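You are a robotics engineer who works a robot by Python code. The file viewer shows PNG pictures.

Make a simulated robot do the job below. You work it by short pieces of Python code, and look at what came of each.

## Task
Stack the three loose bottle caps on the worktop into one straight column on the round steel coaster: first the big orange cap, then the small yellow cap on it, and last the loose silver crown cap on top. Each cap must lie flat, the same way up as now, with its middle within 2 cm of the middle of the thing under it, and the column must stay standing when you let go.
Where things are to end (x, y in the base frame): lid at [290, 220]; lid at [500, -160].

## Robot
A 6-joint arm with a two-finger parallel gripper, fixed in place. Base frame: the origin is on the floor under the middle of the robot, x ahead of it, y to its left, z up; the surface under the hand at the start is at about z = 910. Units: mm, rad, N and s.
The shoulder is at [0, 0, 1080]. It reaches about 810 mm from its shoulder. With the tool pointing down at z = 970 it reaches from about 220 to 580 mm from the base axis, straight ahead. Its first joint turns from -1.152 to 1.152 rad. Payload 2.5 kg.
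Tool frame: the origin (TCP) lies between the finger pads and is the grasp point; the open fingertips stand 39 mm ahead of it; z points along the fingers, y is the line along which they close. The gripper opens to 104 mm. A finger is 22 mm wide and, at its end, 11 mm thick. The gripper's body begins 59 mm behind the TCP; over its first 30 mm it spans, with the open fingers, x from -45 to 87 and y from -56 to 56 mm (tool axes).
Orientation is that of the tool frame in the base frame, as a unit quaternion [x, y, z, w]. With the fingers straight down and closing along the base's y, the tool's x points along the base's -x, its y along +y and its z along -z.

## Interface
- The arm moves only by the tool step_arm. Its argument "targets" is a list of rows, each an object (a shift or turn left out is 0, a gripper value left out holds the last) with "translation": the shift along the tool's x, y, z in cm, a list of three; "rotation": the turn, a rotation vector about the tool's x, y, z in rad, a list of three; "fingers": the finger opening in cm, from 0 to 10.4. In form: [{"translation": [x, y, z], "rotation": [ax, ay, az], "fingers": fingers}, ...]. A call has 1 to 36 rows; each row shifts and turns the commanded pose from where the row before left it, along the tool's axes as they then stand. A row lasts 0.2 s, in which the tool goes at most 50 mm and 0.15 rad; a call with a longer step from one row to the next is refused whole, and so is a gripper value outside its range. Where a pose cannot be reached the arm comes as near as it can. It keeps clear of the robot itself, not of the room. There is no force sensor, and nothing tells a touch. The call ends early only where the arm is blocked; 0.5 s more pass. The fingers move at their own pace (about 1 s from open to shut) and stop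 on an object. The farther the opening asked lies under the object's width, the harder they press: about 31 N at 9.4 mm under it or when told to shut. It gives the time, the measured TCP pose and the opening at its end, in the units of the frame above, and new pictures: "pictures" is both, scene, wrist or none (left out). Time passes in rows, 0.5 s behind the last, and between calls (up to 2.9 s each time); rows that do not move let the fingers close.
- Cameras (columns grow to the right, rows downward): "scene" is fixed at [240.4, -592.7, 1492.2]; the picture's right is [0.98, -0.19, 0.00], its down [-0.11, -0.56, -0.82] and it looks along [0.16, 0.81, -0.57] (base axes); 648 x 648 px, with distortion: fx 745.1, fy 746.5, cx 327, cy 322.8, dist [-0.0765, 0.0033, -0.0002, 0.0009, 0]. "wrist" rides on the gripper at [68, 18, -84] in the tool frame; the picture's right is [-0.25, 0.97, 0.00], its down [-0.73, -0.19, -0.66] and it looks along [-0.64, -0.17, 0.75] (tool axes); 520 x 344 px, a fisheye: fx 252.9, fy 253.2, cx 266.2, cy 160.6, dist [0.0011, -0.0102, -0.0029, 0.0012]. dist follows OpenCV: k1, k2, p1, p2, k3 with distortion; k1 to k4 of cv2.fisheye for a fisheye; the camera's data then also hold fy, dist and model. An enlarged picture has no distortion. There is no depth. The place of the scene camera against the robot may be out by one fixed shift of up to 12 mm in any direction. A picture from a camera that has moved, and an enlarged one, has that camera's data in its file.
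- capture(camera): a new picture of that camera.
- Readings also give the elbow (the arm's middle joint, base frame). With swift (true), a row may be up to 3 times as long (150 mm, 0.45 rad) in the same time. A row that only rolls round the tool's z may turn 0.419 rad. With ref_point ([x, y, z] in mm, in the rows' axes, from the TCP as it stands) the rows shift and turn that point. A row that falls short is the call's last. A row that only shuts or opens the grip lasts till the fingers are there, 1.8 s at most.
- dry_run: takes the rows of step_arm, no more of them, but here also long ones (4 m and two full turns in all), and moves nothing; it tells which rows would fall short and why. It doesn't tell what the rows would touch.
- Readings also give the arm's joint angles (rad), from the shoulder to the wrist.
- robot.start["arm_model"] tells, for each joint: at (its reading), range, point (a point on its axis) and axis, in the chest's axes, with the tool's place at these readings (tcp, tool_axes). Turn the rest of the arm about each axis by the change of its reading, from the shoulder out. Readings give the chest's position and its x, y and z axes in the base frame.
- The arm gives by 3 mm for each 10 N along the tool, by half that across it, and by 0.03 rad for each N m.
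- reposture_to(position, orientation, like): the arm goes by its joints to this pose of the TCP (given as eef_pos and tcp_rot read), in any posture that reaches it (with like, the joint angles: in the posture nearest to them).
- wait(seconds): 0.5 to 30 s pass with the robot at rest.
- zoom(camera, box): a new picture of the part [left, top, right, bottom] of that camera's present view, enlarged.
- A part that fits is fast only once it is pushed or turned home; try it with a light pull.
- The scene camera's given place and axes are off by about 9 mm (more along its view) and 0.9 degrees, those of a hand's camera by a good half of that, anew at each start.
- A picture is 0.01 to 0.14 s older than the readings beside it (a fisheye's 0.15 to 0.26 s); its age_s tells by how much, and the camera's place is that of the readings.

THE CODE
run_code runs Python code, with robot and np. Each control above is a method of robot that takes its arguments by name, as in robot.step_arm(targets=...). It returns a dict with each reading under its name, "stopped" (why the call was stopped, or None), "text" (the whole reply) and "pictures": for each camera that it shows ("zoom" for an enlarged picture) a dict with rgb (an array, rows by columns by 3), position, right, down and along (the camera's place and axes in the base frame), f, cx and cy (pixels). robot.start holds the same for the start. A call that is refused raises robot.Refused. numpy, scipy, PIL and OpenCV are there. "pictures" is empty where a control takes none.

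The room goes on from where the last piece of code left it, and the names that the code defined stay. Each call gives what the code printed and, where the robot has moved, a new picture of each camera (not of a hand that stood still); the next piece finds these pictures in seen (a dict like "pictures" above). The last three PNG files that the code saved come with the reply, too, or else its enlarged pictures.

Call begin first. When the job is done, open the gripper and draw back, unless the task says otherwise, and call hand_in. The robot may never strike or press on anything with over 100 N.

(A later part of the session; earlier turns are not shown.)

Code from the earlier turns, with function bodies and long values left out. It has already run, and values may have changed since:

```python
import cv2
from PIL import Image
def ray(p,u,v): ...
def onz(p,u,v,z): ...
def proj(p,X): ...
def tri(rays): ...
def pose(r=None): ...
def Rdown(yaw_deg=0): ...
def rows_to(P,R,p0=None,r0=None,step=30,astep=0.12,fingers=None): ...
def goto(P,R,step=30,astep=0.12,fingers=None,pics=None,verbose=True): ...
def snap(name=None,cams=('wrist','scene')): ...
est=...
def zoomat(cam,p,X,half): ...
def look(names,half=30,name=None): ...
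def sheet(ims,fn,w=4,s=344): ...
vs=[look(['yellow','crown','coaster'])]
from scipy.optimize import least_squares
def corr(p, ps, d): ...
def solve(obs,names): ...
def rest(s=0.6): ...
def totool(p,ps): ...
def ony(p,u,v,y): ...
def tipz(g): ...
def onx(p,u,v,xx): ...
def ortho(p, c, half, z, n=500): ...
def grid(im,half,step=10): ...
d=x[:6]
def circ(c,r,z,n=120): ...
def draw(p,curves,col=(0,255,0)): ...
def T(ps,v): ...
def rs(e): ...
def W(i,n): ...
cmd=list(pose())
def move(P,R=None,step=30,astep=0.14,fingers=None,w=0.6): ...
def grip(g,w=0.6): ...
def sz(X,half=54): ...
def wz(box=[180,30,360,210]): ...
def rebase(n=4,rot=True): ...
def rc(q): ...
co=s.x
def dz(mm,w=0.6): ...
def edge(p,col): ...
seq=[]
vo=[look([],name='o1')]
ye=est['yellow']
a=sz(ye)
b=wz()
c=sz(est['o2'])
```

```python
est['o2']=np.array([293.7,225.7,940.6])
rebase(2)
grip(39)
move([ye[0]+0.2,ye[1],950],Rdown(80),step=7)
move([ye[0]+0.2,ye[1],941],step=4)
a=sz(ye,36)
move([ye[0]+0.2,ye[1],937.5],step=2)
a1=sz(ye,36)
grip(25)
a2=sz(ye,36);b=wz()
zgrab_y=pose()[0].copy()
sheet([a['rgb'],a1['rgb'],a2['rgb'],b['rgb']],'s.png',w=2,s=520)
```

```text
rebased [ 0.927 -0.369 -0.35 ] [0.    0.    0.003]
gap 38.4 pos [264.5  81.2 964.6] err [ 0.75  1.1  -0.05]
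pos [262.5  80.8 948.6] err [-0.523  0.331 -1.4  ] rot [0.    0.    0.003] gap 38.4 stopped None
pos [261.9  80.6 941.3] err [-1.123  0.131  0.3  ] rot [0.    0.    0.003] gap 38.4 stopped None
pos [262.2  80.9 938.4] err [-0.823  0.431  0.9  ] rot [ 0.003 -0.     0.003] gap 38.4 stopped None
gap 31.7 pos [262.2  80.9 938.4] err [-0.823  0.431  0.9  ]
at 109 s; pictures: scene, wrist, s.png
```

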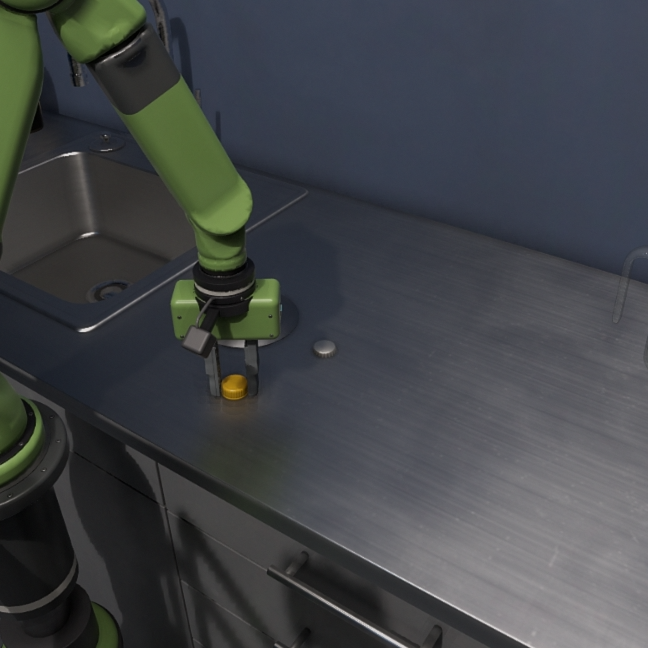

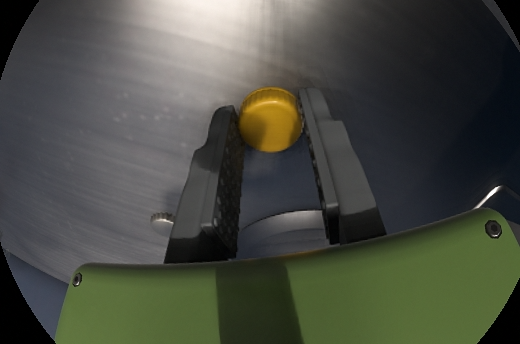

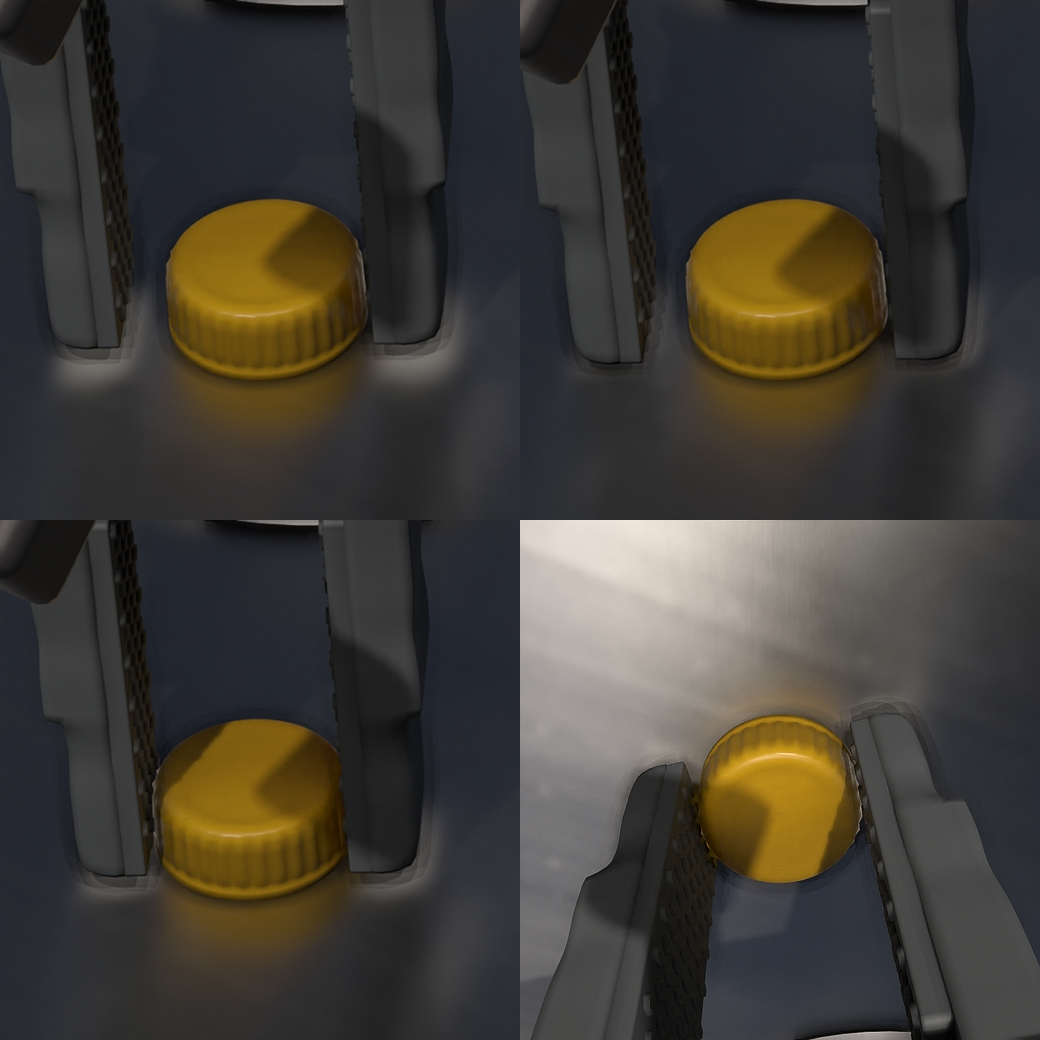

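```python
move(cmd[0]+[0,0,20],step=7,w=0)
move([ye[0],ye[1],1005],step=20)
o2=est['o2']
move([o2[0],o2[1],1005],step=25)
move([o2[0],o2[1],985],step=8)
rebase(2)
move([o2[0],o2[1],977],Rdown(80),step=4)
a=sz([o2[0],o2[1],945],36);b=wz()
sheet([a['rgb'],b['rgb']],'s.png',w=2,s=648)
```

```text
pos [262.5  81.1 957.6] err [-0.523  0.631  0.1  ] rot [-0.002 -0.001  0.   ] gap 31.7 stopped None
pos [ 260.6   79.5 1005.5] err [-2.223 -0.969  0.5  ] rot [0.    0.    0.003] gap 31.7 stopped None
pos [ 293.7  225.8 1003.6] err [ 0.   0.1 -1.4] rot [0.    0.    0.003] gap 31.7 stopped None
pos [293.6 226.6 985.8] err [-0.1  0.9  0.8] rot [0. 0. 0.] gap 31.7 stopped None
rebased [-0.05  0.5  -0.3 ] [0.    0.    0.002]
pos [293.7 225.2 978.2] err [ 0.  -0.5  1.2] rot [0.    0.    0.006] gap 31.7 stopped None
at 117 s; pictures: scene, wrist, s.png
```

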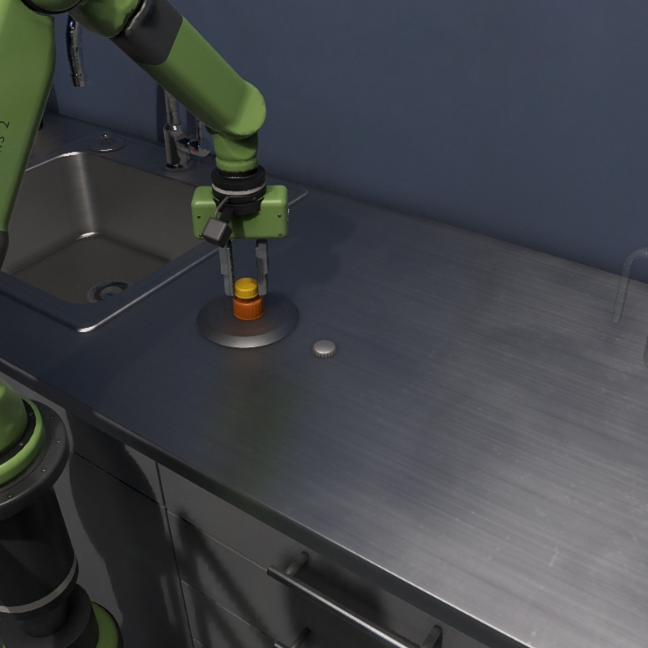

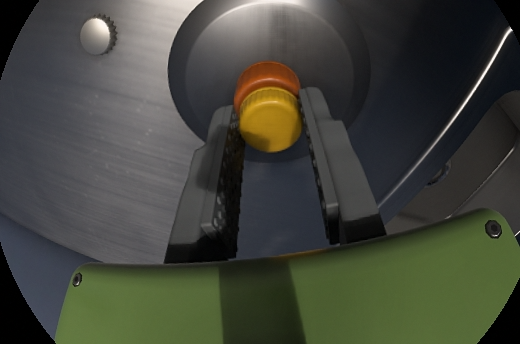

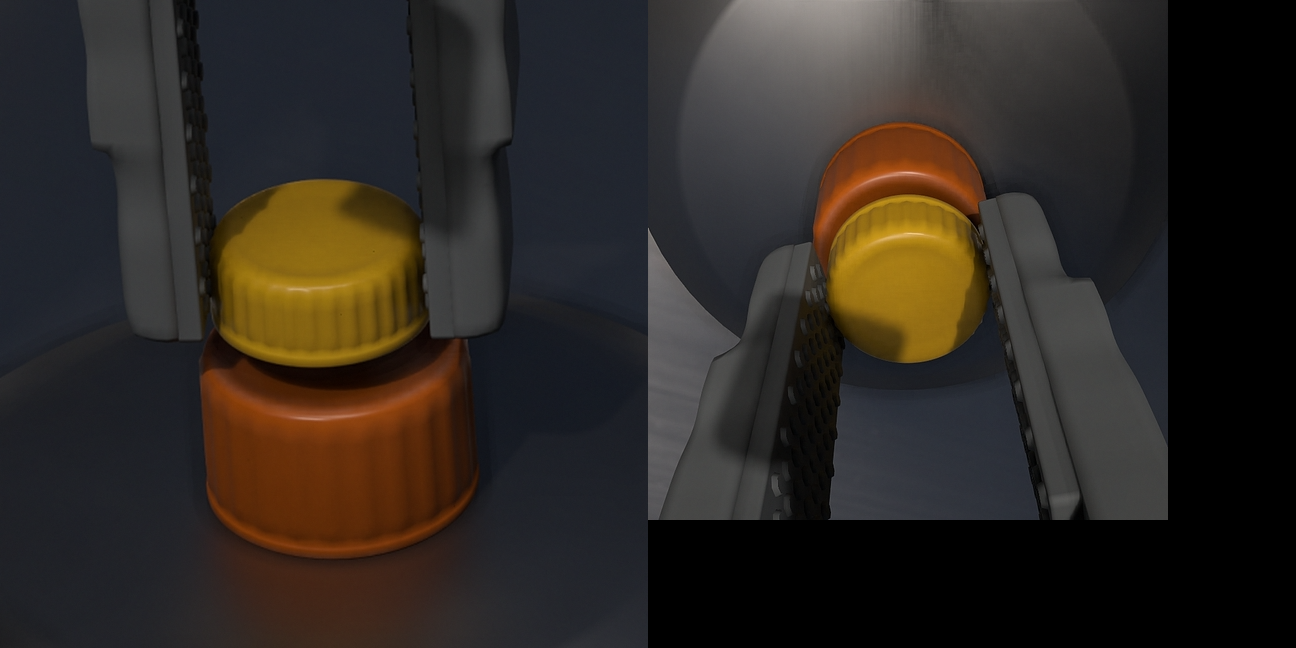

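```python
move(cmd[0]+[1.5,0,-4.5],step=2.5)
a=sz([o2[0],o2[1],945],36);b=wz([210,40,330,160])
P=pose()[0]
yb=P[2]-29.2
sheet([draw(a,[circ(o2,20.3,918,50),circ(o2,17,940.6,50)]),draw(b,[circ(o2,20.3,918,50),circ(o2,17,940.6,50),circ(o2,15.5,yb,50),circ(o2,13,yb+12.3,50)])],'s.png',w=2,s=648)
print(edge(a,'y'))
```

```text
pos [293.9 223.2 974. ] err [-1.3 -2.5  1.5] rot [0.    0.    0.006] gap 31.7 stopped None
(array([202, 206, 273, 353], dtype=int32), array([328.923, 392.064]))
at 118 s; pictures: scene, wrist, s.png
```

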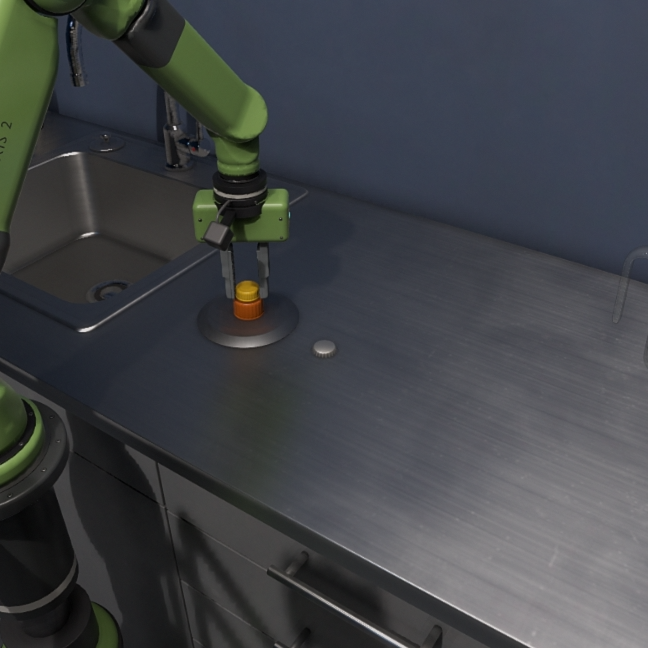

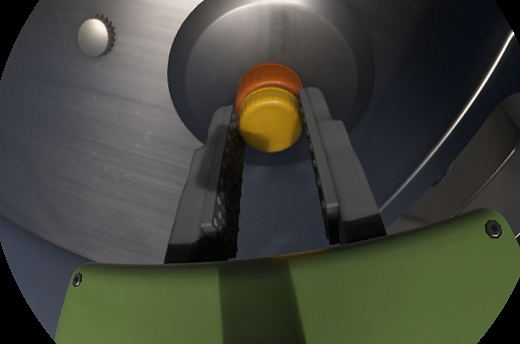

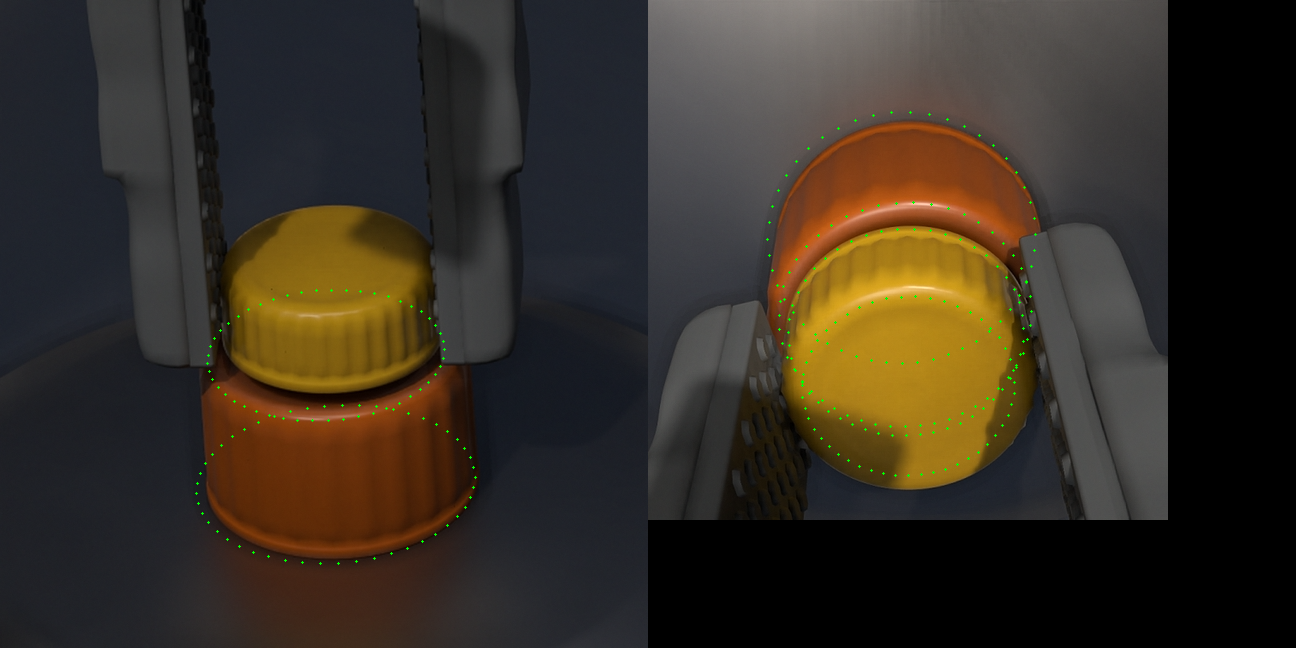

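```python
def ytop(p):
    im=p['rgb'].astype(float);m=((im[...,1]-im[...,2])>45)&(im[...,1]>0.62*im[...,0])
    n,lab,stt,cen=cv2.connectedComponentsWithStats(m.astype(np.uint8))
    i=1+np.argmax(stt[1:,4]);return stt[i,:4],cen[i]
last=ytop(a);print(last);seq=[]
for i in range(4):
    dz(-1.4);a=sz([o2[0],o2[1],945],36);seq.append(a['rgb']);cur=ytop(a);print(cur)
    if i>0 and cur[0][1]-last[0][1]<4: break
    last=cur
sheet(seq,'s.png',s=520,w=2)
```

```text
(array([230, 206, 197, 187], dtype=int32), array([324.279, 305.393]))
pos [294.  224.6 972.8] err [-1.2 -1.1  1.7] rot [-0.001  0.002  0.006] gap 31.7 stopped None
(array([230, 213, 198, 186], dtype=int32), array([324.711, 311.699]))
pos [294.2 225.  970.8] err [-1.  -0.7  1.1] rot [-0.    -0.003  0.003] gap 31.7 stopped None
(array([232, 222, 198, 186], dtype=int32), array([326.056, 321.263]))
pos [294.2 225.  970.8] err [-1.  -0.7  2.5] rot [-0.    -0.003  0.   ] gap 31.7 stopped None
(array([232, 222, 198, 186], dtype=int32), array([325.965, 321.527]))
at 121 s; pictures: scene, wrist, s.png
```

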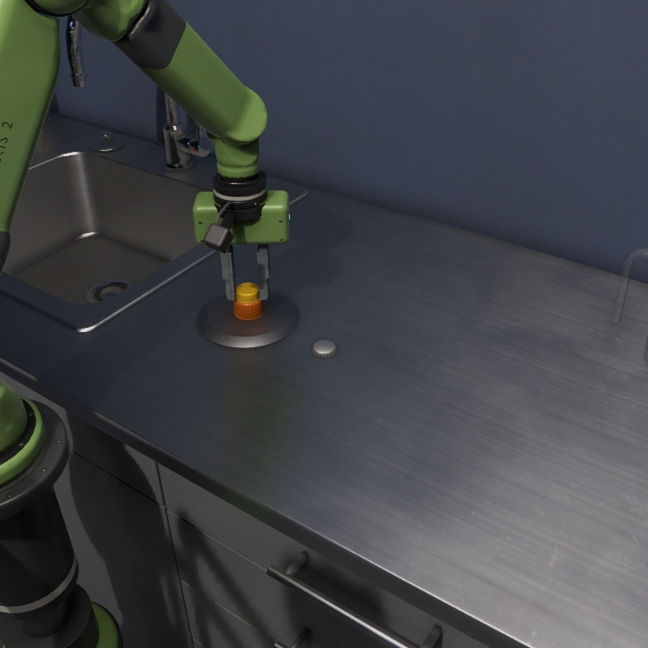

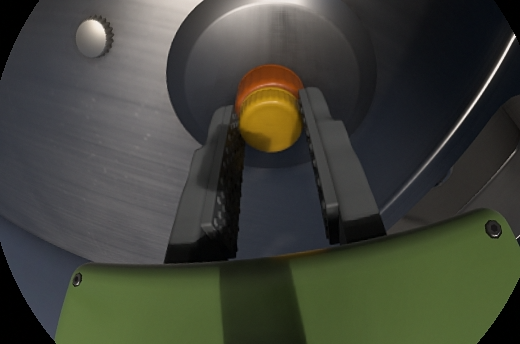

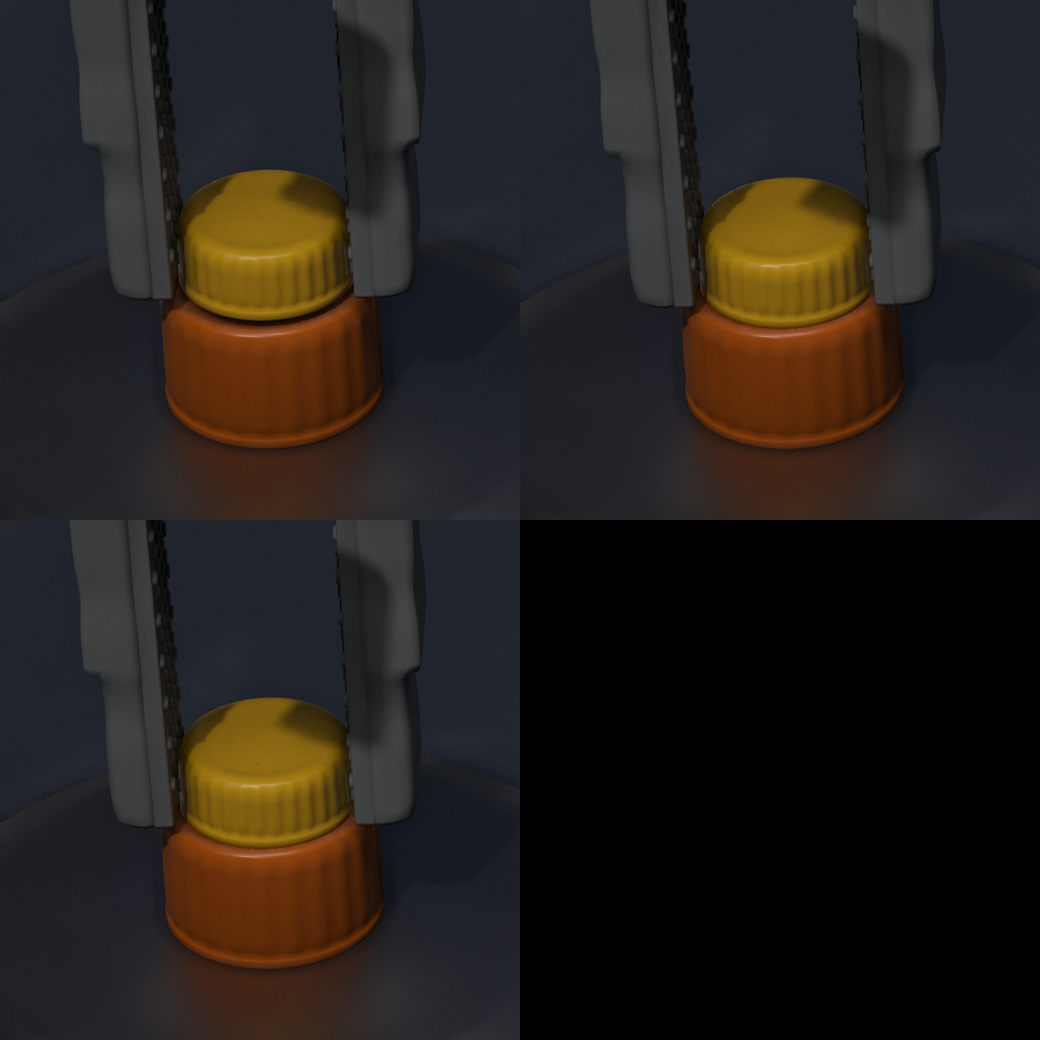

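```python
dz(1.0)
grip(35.5)
move(cmd[0]+[0,0,2],fingers=4.2)
move(cmd[0]+[0,0,24],step=6)
move(cmd[0]+[0,0,30],step=15)
a0=sz([o2[0],o2[1],945],36);b0=wz([210,0,330,120]);ps0=pose()
rebase(2)
cr=est['crown']
move([cr[0],cr[1],1015],Rdown(80),step=25)
move([cr[0],cr[1],970],step=15)
move([cr[0],cr[1],950],step=8)
a=sz(cr,36);b=wz([210,40,330,160])
sheet([a0['rgb'],draw(b0,[circ(o2,13,953.2,40)]),draw(a,[circ(cr,13,cr[2],40)]),draw(b,[circ(cr,13,cr[2],40),circ(cr,15.3,909,40)])],'s.png',w=2,s=520)
```

```text
pos [294.2 225.  970.8] err [-1.  -0.7  1.5] rot [-0.002 -0.001  0.003] gap 31.7 stopped None
gap 35.8 pos [294.1 224.9 970.6] err [-1.1 -0.8  1.3]
pos [295.3 224.5 972.4] err [ 0.1 -1.2  1.1] rot [-0.    -0.003 -0.005] gap 41.5 stopped None
pos [294.3 223.2 996. ] err [-0.9 -2.5  0.7] rot [-0.002 -0.001 -0.005] gap 41.5 stopped None
pos [ 295.2  223.1 1026.1] err [ 0.  -2.6  0.8] rot [-0.002 -0.001 -0.007] gap 41.5 stopped None
rebased [-0.45 -2.55  0.75] [-0.002 -0.001 -0.006]
pos [ 379.6  137.6 1014. ] err [ 1.235  0.625 -1.   ] rot [0.002 0.001 0.003] gap 41.5 stopped None
pos [376.3 140.2 967.9] err [-2.065  3.225 -2.1  ] rot [0.002 0.001 0.005] gap 41.5 stopped None
pos [380.  139.3 948. ] err [ 1.635  2.325 -2.   ] rot [0.002 0.001 0.005] gap 41.5 stopped None
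at 134 s; pictures: scene, wrist, s.png
```

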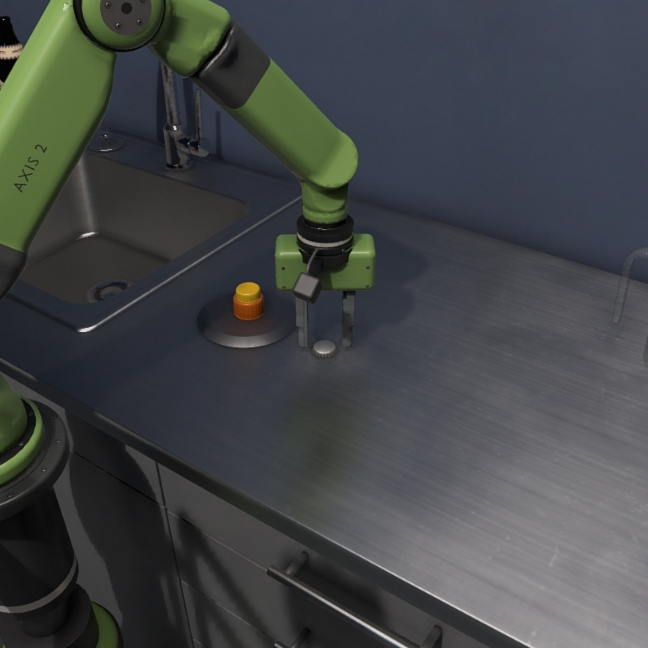

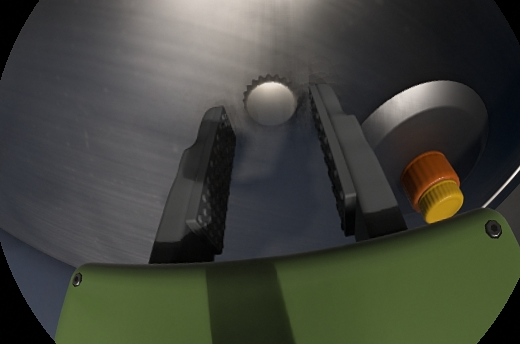

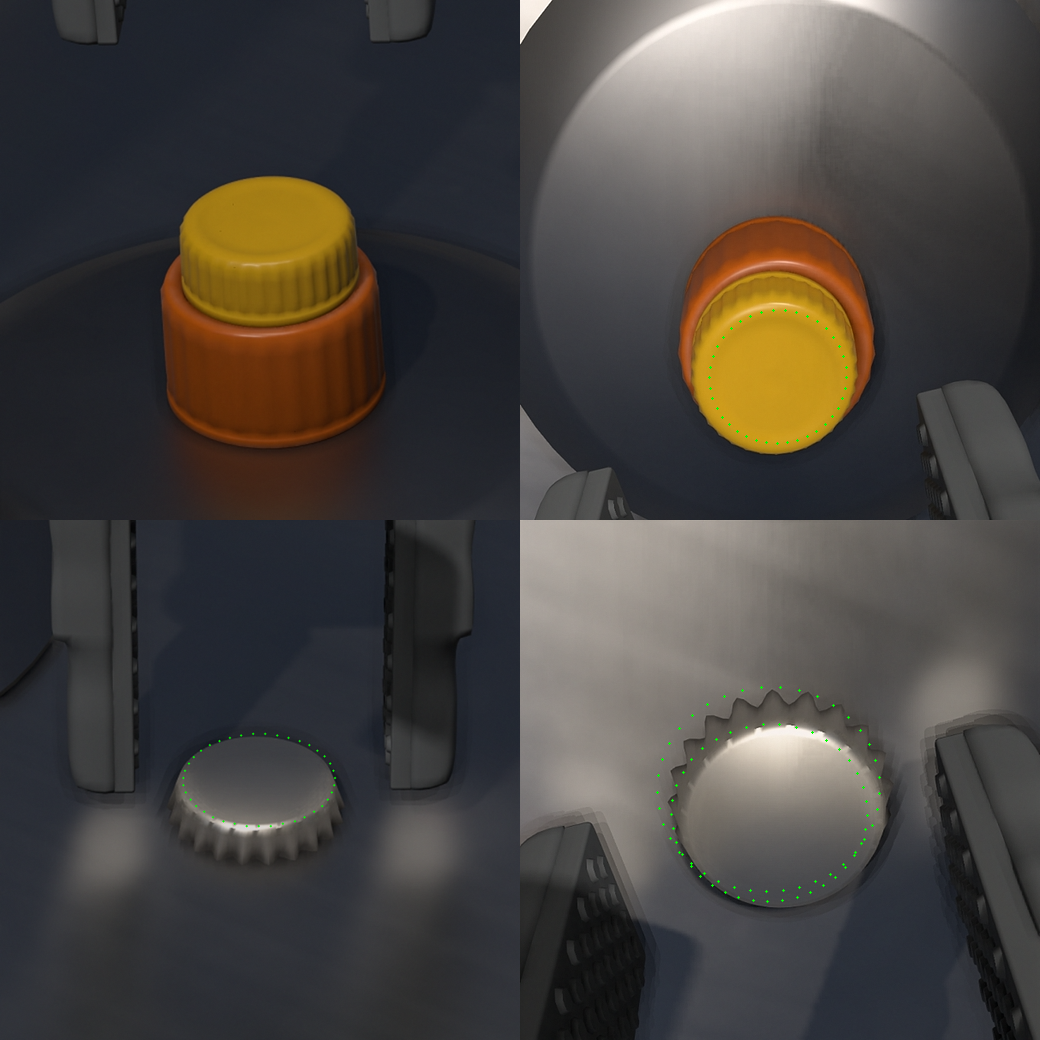

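```python
# nominal camera in the tool frame, averaged over rested views
cs=[totool(corr(v['wrist'],v['pose'],d),v['pose']) for v in vs[2:]]
CT={a:np.mean([c[a] for c in cs],0) for a in('position','right','down','along')}
def intool(p):
    q=dict(p);q.update(CT);return q
P=pose()[0]
X=onz(intool(b),263,297,P[2]-915.1+0.5);print('crown in tool',X, pose()[1].apply(X))
rebase(2)
grip(36)
print(cmd[0])
move([cr[0],cr[1],941],Rdown(80),step=4)
a=sz(cr,36);b=wz([210,40,330,160])
sheet([a['rgb'],b['rgb']],'s.png',w=2,s=648)
```

```text
crown in tool [ 2.63   1.446 33.4  ] [ -1.913  -2.297 -33.401]
rebased [-0.215  2.775 -2.05 ] [0.002 0.001 0.005]
gap 35.4 pos [380.1 139.3 948. ] err [ 1.95 -0.45  0.05]
[378.15 139.75 947.95]
pos [378.8 135.3 941.8] err [ 0.435 -1.675  0.8  ] rot [0.003 0.003 0.003] gap 35.4 stopped None
at 137 s; pictures: scene, wrist, s.png
```

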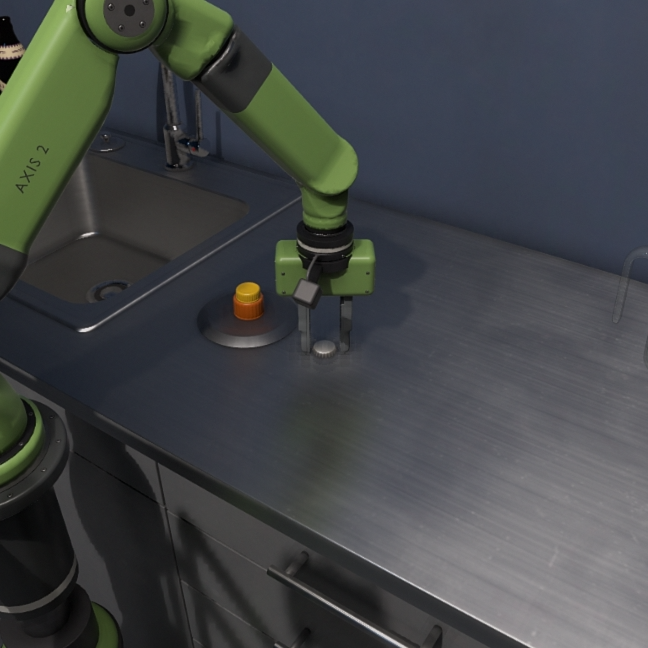

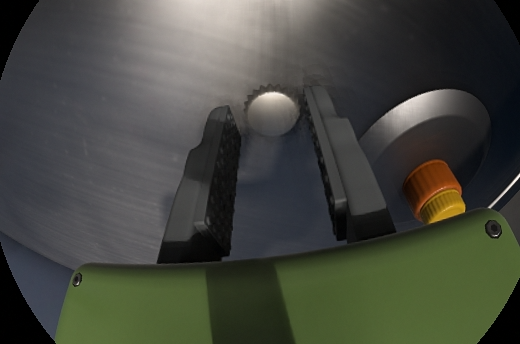

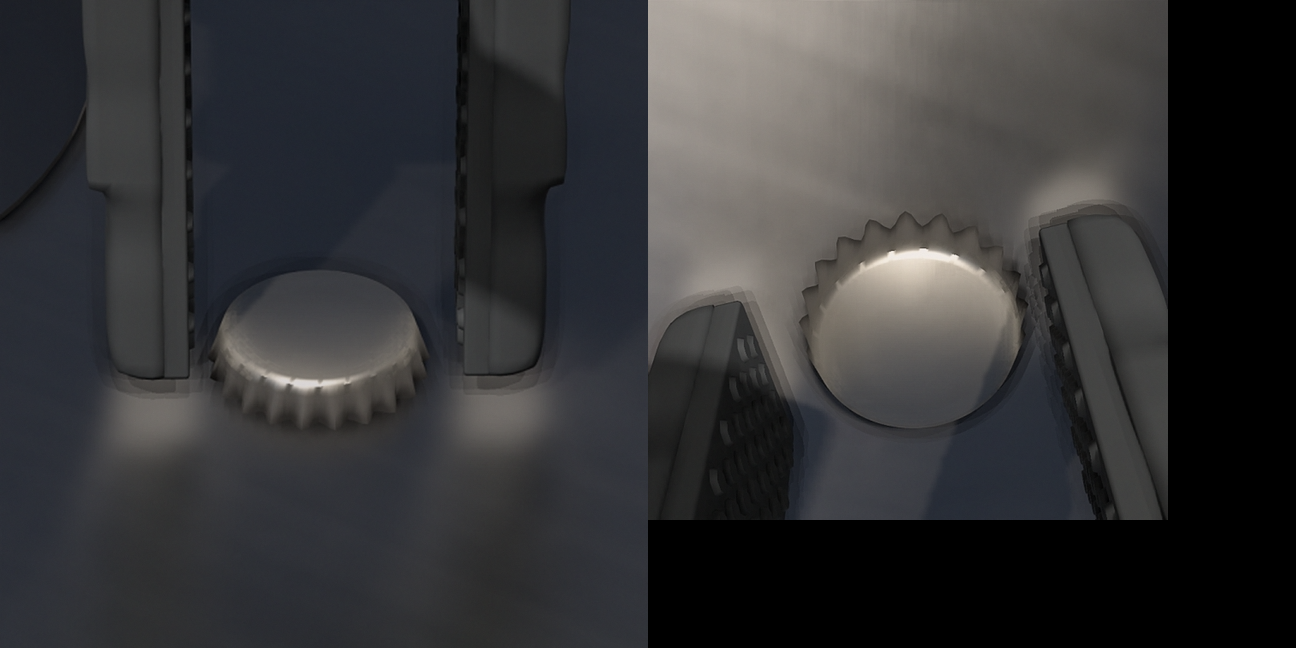

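```python
def tmatch(ref,box,im):
    l,t,r_,b_=box
    g0=cv2.cvtColor(ref,cv2.COLOR_RGB2GRAY).astype(np.float32);g1=cv2.cvtColor(im,cv2.COLOR_RGB2GRAY).astype(np.float32)
    m=cv2.matchTemplate(g1,g0[t:b_,l:r_],cv2.TM_CCOEFF_NORMED);_,mx,_,loc=cv2.minMaxLoc(m)
    return loc[0]-l,loc[1]-t,round(mx,3)
ref=a['rgb'];bx=(520,140,590,240)
move(cmd[0]+[-1.0,0.2,-3.5],step=2)
a=sz(cr,36);last=tmatch(ref,bx,a['rgb']);print(last);seq=[a['rgb']]
for i in range(5):
    dz(-1.0);a=sz(cr,36);cur=tmatch(ref,bx,a['rgb']);print(cur);seq.append(a['rgb'])
    if cur[1]-last[1]<=3: break
    last=cur
b=wz([210,40,330,160])
sheet(seq[-3:]+[b['rgb']],'s.png',w=2,s=520)
```

```text
pos [378.2 136.3 939.2] err [ 0.835 -0.875  1.7  ] rot [0.003 0.003 0.003] gap 35.4 stopped None
(-6, 21, 0.98)
pos [378.  136.6 937.2] err [ 0.635 -0.575  0.7  ] rot [0.003 0.003 0.003] gap 35.4 stopped None
(-7, 34, 0.978)
pos [378.2 136.6 936.9] err [ 0.835 -0.575  1.4  ] rot [ 0.003 -0.     0.003] gap 35.4 stopped None
(-6, 35, 0.979)
at 140 s; pictures: scene, wrist, s.png
```

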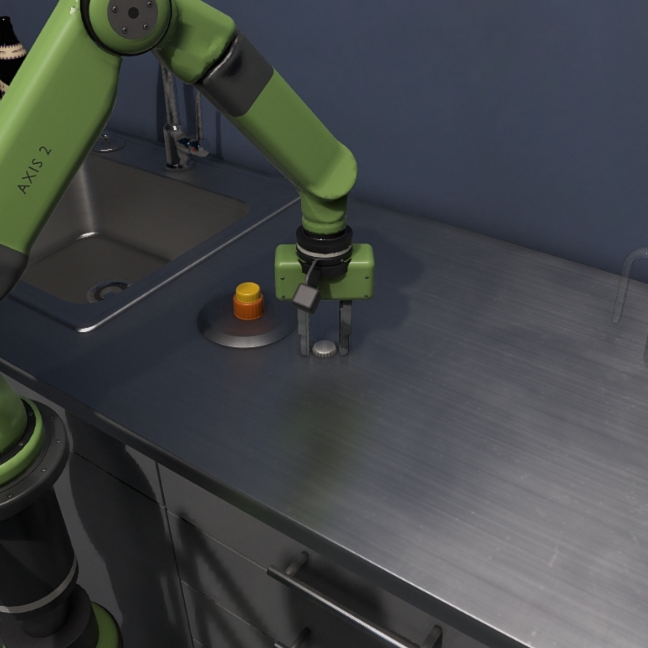

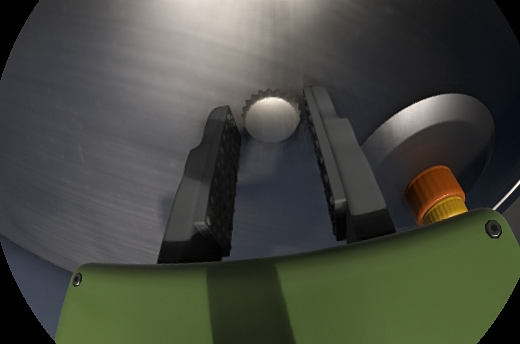

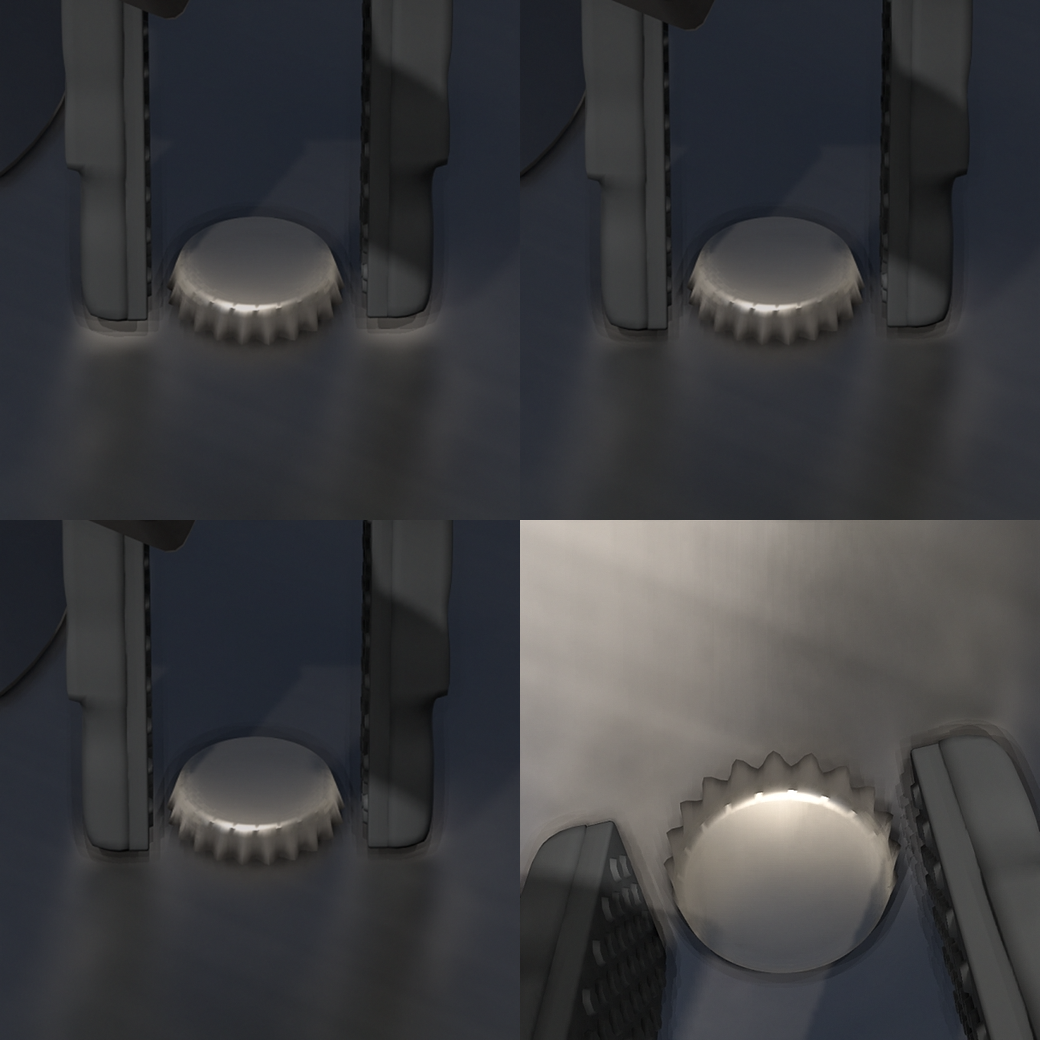

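```python
dz(-0.7);a=sz(cr,36);print(tmatch(ref,bx,a['rgb']))
grip(24)
a1=sz(cr,36);b1=wz([210,40,330,160]);zgrab_c=pose()[0].copy();cmd_c=cmd[0].copy()
move(cmd[0]+[0,0,12],step=3)
a2=sz(cr,36);b2=wz([210,40,330,160])
sheet([a1['rgb'],b1['rgb'],a2['rgb'],b2['rgb']],'s.png',w=2,s=520)
```

```text
pos [378.2 136.6 936.9] err [ 0.835 -0.575  2.1  ] rot [ 0.003 -0.     0.003] gap 35.4 stopped None
(-6, 35, 0.978)
gap 30.5 pos [377.7 136.1 936. ] err [ 0.335 -1.075  1.2  ]
pos [377.  136.6 948.4] err [-0.365 -0.575  1.6  ] rot [0.002 0.001 0.003] gap 30.5 stopped None
at 144 s; pictures: scene, wrist, s.png
```

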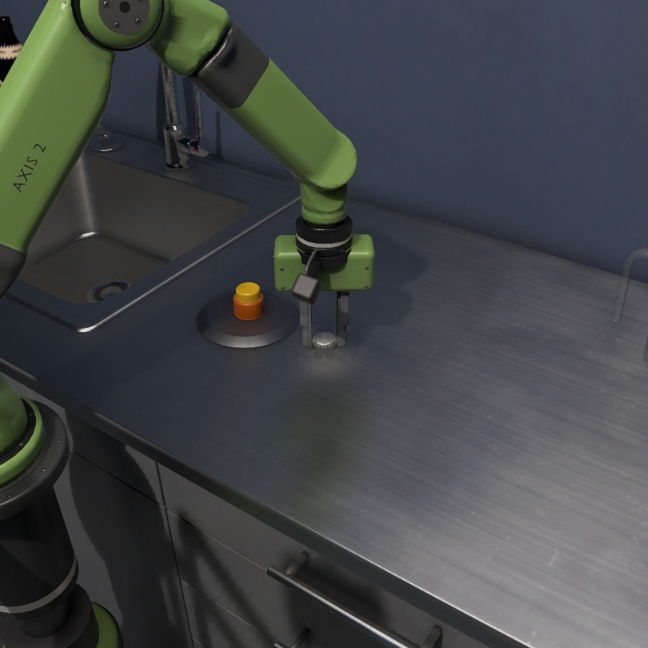

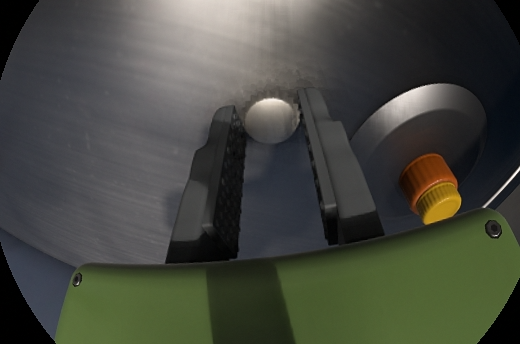

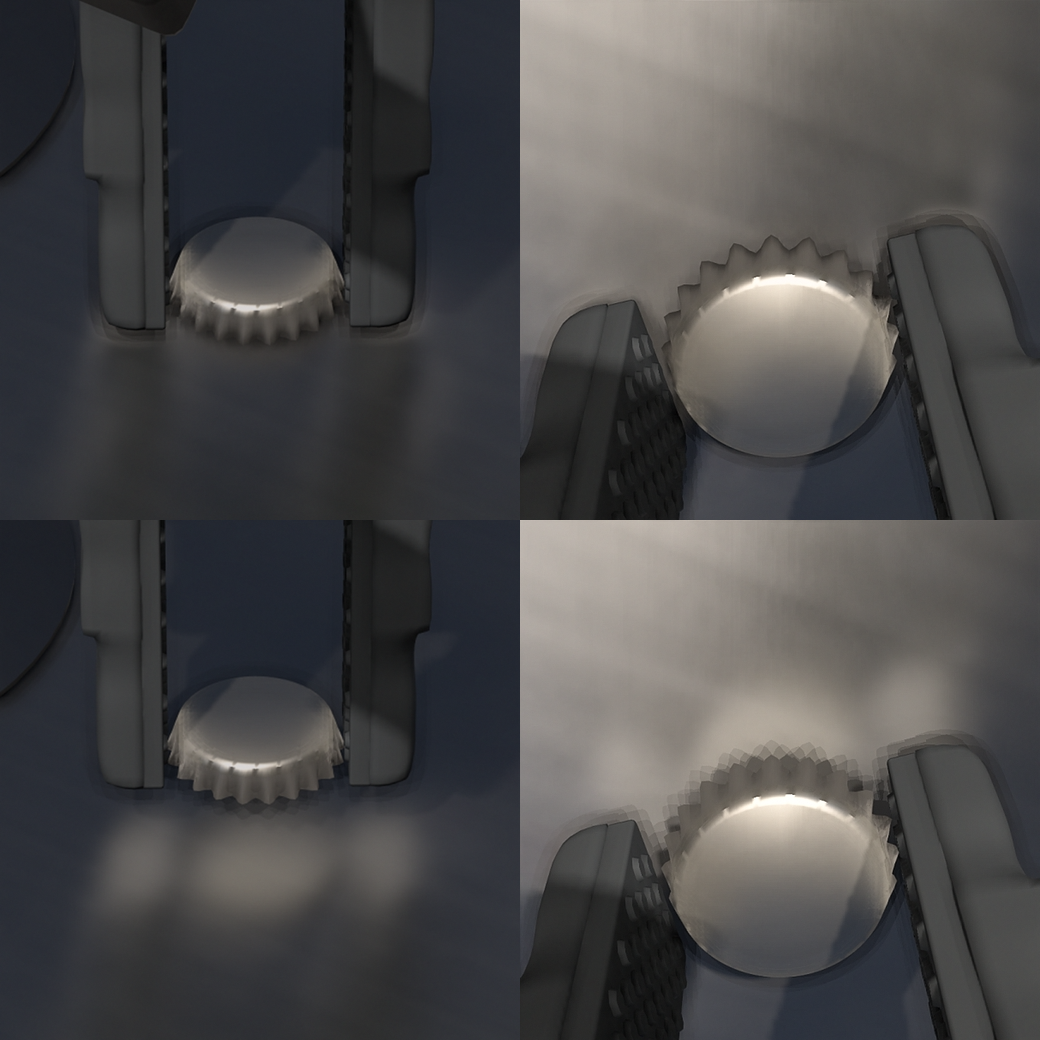

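```python
rebase(3)
move([cr[0],cr[1],1015],Rdown(80),step=15)
move([294.3,225.2,1015],step=18)
move([294.3,225.2,997],step=6)
rebase(2)
move([294.3,225.2,987],Rdown(80),step=4)
a=sz([o2[0],o2[1],950],36);b=wz([210,40,330,160])
sheet([a['rgb'],b['rgb']],'s.png',w=2,s=648)
```

```text
rebased [ 0.435 -0.575  1.7  ] [0.002 0.    0.003]
pos [ 378.   137.3 1014.7] err [-0.365  0.325 -0.3  ] rot [ 0.001 -0.002 -0.004] gap 30.5 stopped None
pos [ 294.6  223.8 1014.7] err [ 0.3 -1.4 -0.3] rot [ 0.001 -0.002 -0.004] gap 30.5 stopped None
pos [295.7 223.8 995.6] err [ 1.4 -1.4 -1.4] rot [ 0.001 -0.002 -0.004] gap 30.5 stopped None
rebased [ 0.85 -1.4  -0.85] [ 0.001 -0.002 -0.004]
pos [292.7 227.  986.9] err [-1.6  1.8 -0.1] rot [ 0.003 -0.003 -0.005] gap 30.5 stopped None
at 151 s; pictures: scene, wrist, s.png
```

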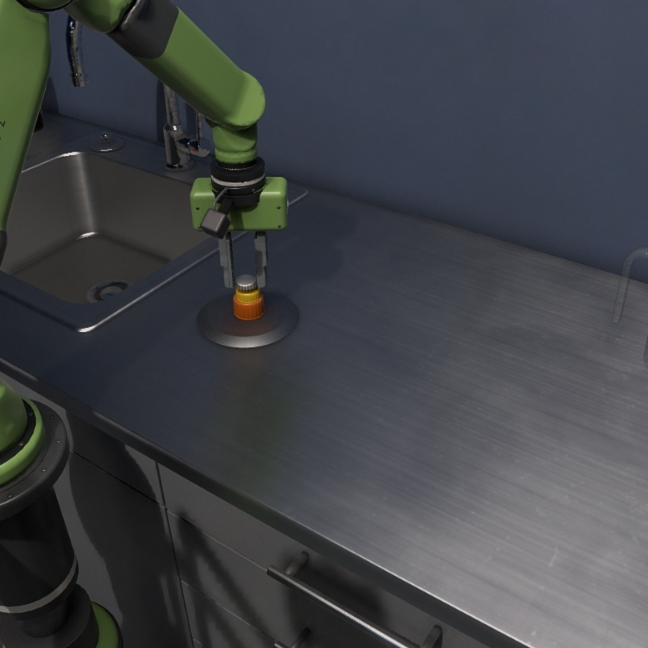

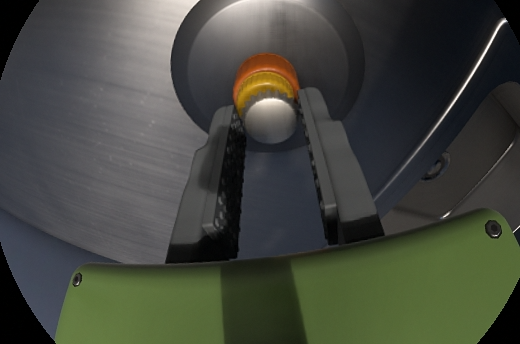

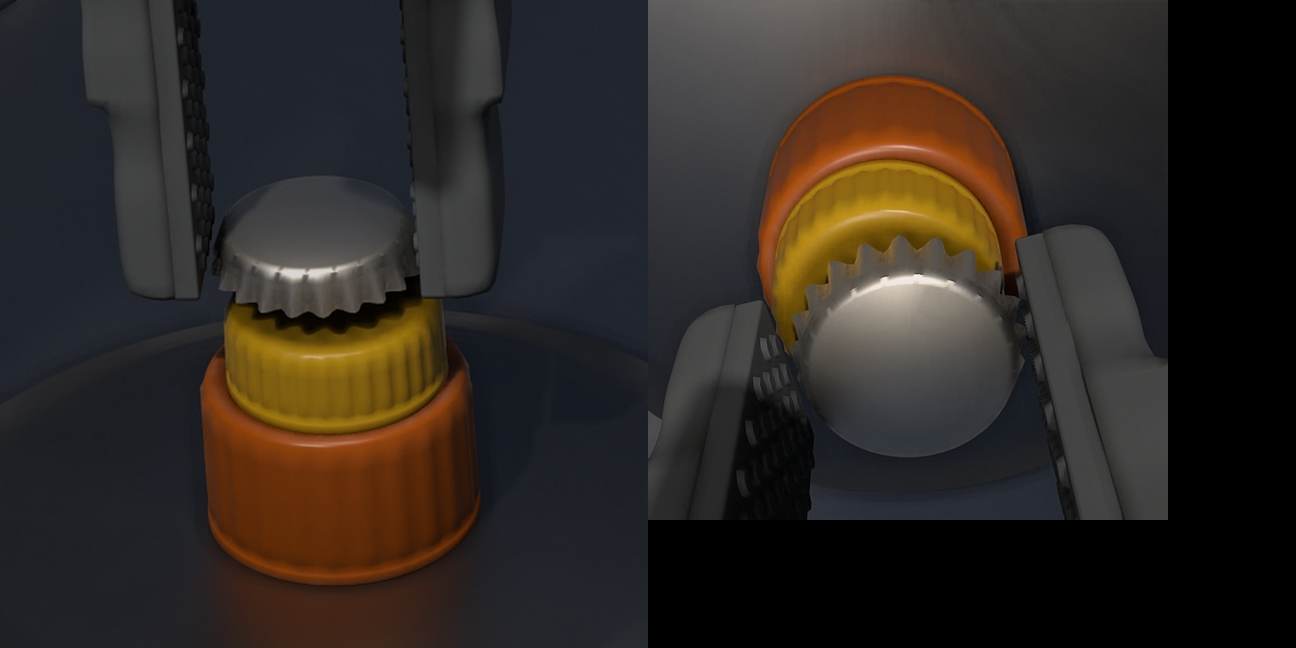

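```python
B=intool(b);P,Rq=pose()
ct=onz(B,261,367,20.9);print('crown in tool',ct)
def fitc(pts,z):
    Q=np.array([onz(B,u,v,z)[:2] for u,v in pts])
    s=least_squares(lambda q:np.linalg.norm(Q-q[:2],axis=1)-q[2],[0,0,15]);return s.x
print('yellow base ring in tool',fitc([(243,159),(160,197),(320,195),(200,168),(290,173),(347,235)],P[2]-942.4), 'axis', Rq.as_matrix())
move(cmd[0]+[2.0,-0.8,-3.5],step=2)
a=sz([o2[0],o2[1],950],36);b=wz([210,40,330,160])
sheet([a['rgb'],b['rgb']],'s.png',w=2,s=648)
```

```text
crown in tool [-0.195  0.111 20.9  ]
yellow base ring in tool [ 2.01  -1.594 15.449] axis [[-0.179 -0.984  0.003]
 [-0.984  0.179  0.003]
 [-0.003 -0.003 -1.   ]]
pos [293.9 226.7 982. ] err [-2.4  2.3 -1.5] rot [ 0.003 -0.003 -0.005] gap 30.5 stopped None
at 153 s; pictures: scene, wrist, s.png
```

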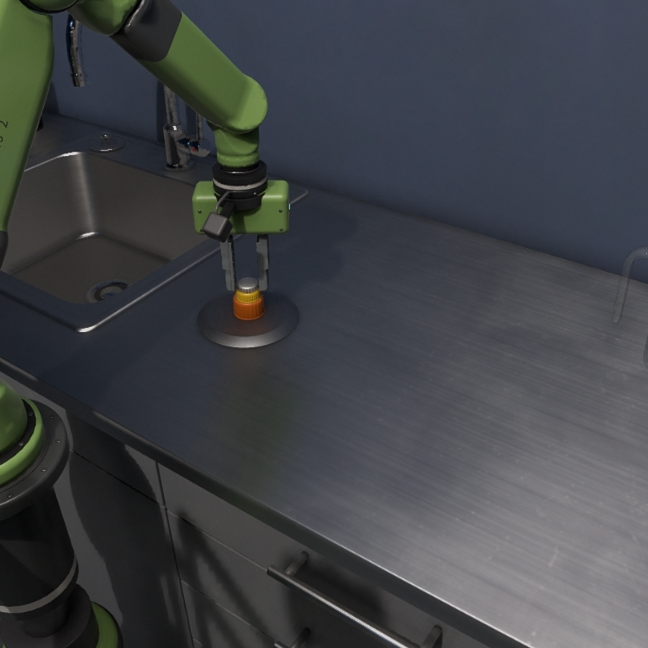

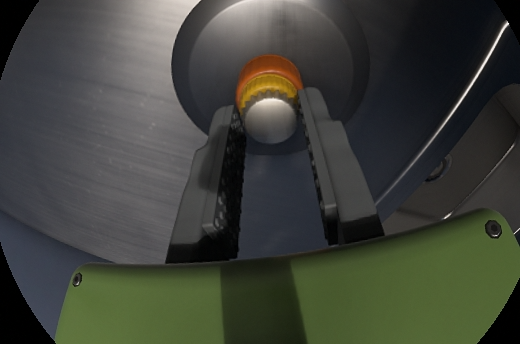

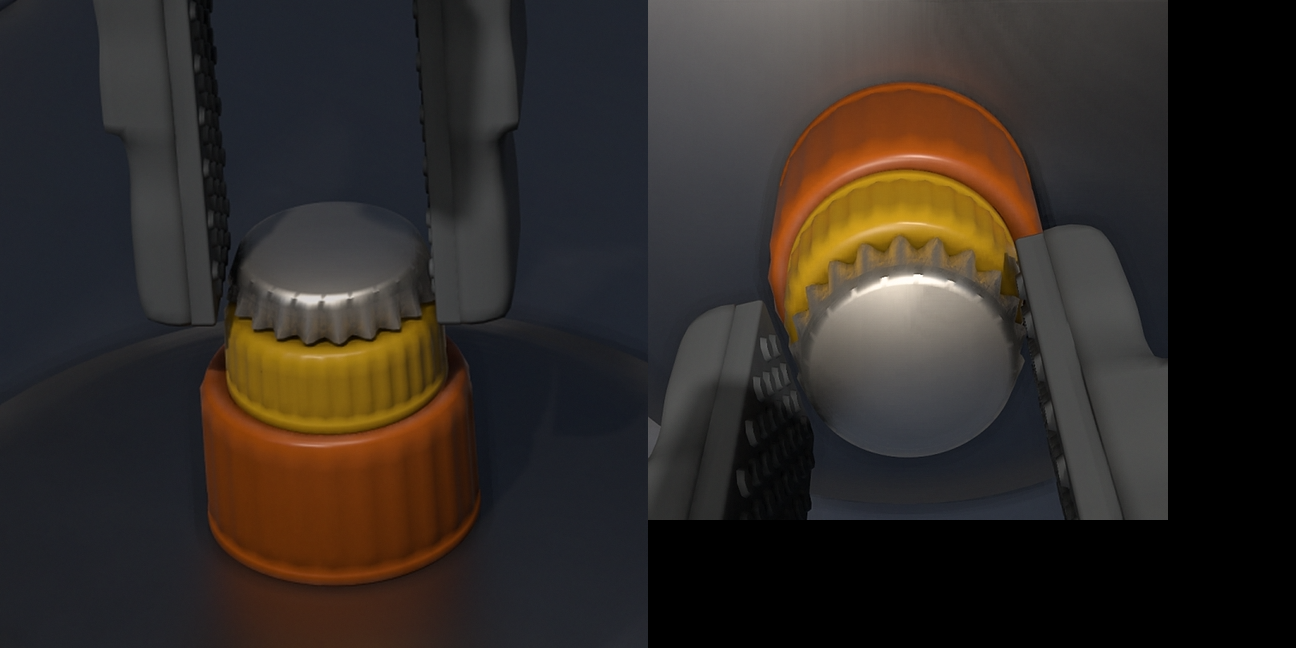

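```python
B=intool(b);P,Rq=pose()
im=b['rgb'].astype(float)
m=((im[...,1]-im[...,2])>40)&(im[...,1]>0.62*im[...,0])
pts=[]
for u in range(160,355,10):
    w_=np.nonzero(m[100:300,u])[0]
    if len(w_): pts.append((u,100+w_[0]-0.5))
print(pts)
for zz in (982.0,983.0): print(zz,fitc(pts,zz-942.4))
# crown teeth tips
print('teeth',fitc([(255,236),(218,243),(183,262),(158,288),(145,321),(290,238),(325,252)],26.5))
move(cmd[0]+[-0.1,-1.8,0],step=2)
a=sz([o2[0],o2[1],950],36);b=wz([210,40,330,160])
sheet([a['rgb'],b['rgb']],'s.png',w=2,s=648)
```

```text
[(160, np.float64(216.5)), (170, np.float64(205.5)), (180, np.float64(196.5)), (190, np.float64(188.5)), (200, np.float64(183.5)), (210, np.float64(178.5)), (220, np.float64(175.5)), (230, np.float64(172.5)), (240, np.float64(170.5)), (250, np.float64(169.5)), (260, np.float64(169.5)), (270, np.float64(170.5)), (280, np.float64(171.5)), (290, np.float64(174.5)), (300, np.float64(177.5)), (310, np.float64(181.5)), (320, np.float64(187.5)), (330, np.float64(194.5)), (340, np.float64(202.5)), (350, np.float64(213.5))]
982.0 [ 1.71   0.265 16.033]
983.0 [ 1.198  0.159 16.16 ]
teeth [-0.412  0.035 15.258]
pos [294.5 223.5 983.6] err [-1.7  0.9  0.1] rot [ 0.003 -0.003 -0.005] gap 30.5 stopped None
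at 154 s; pictures: scene, wrist, s.png
```

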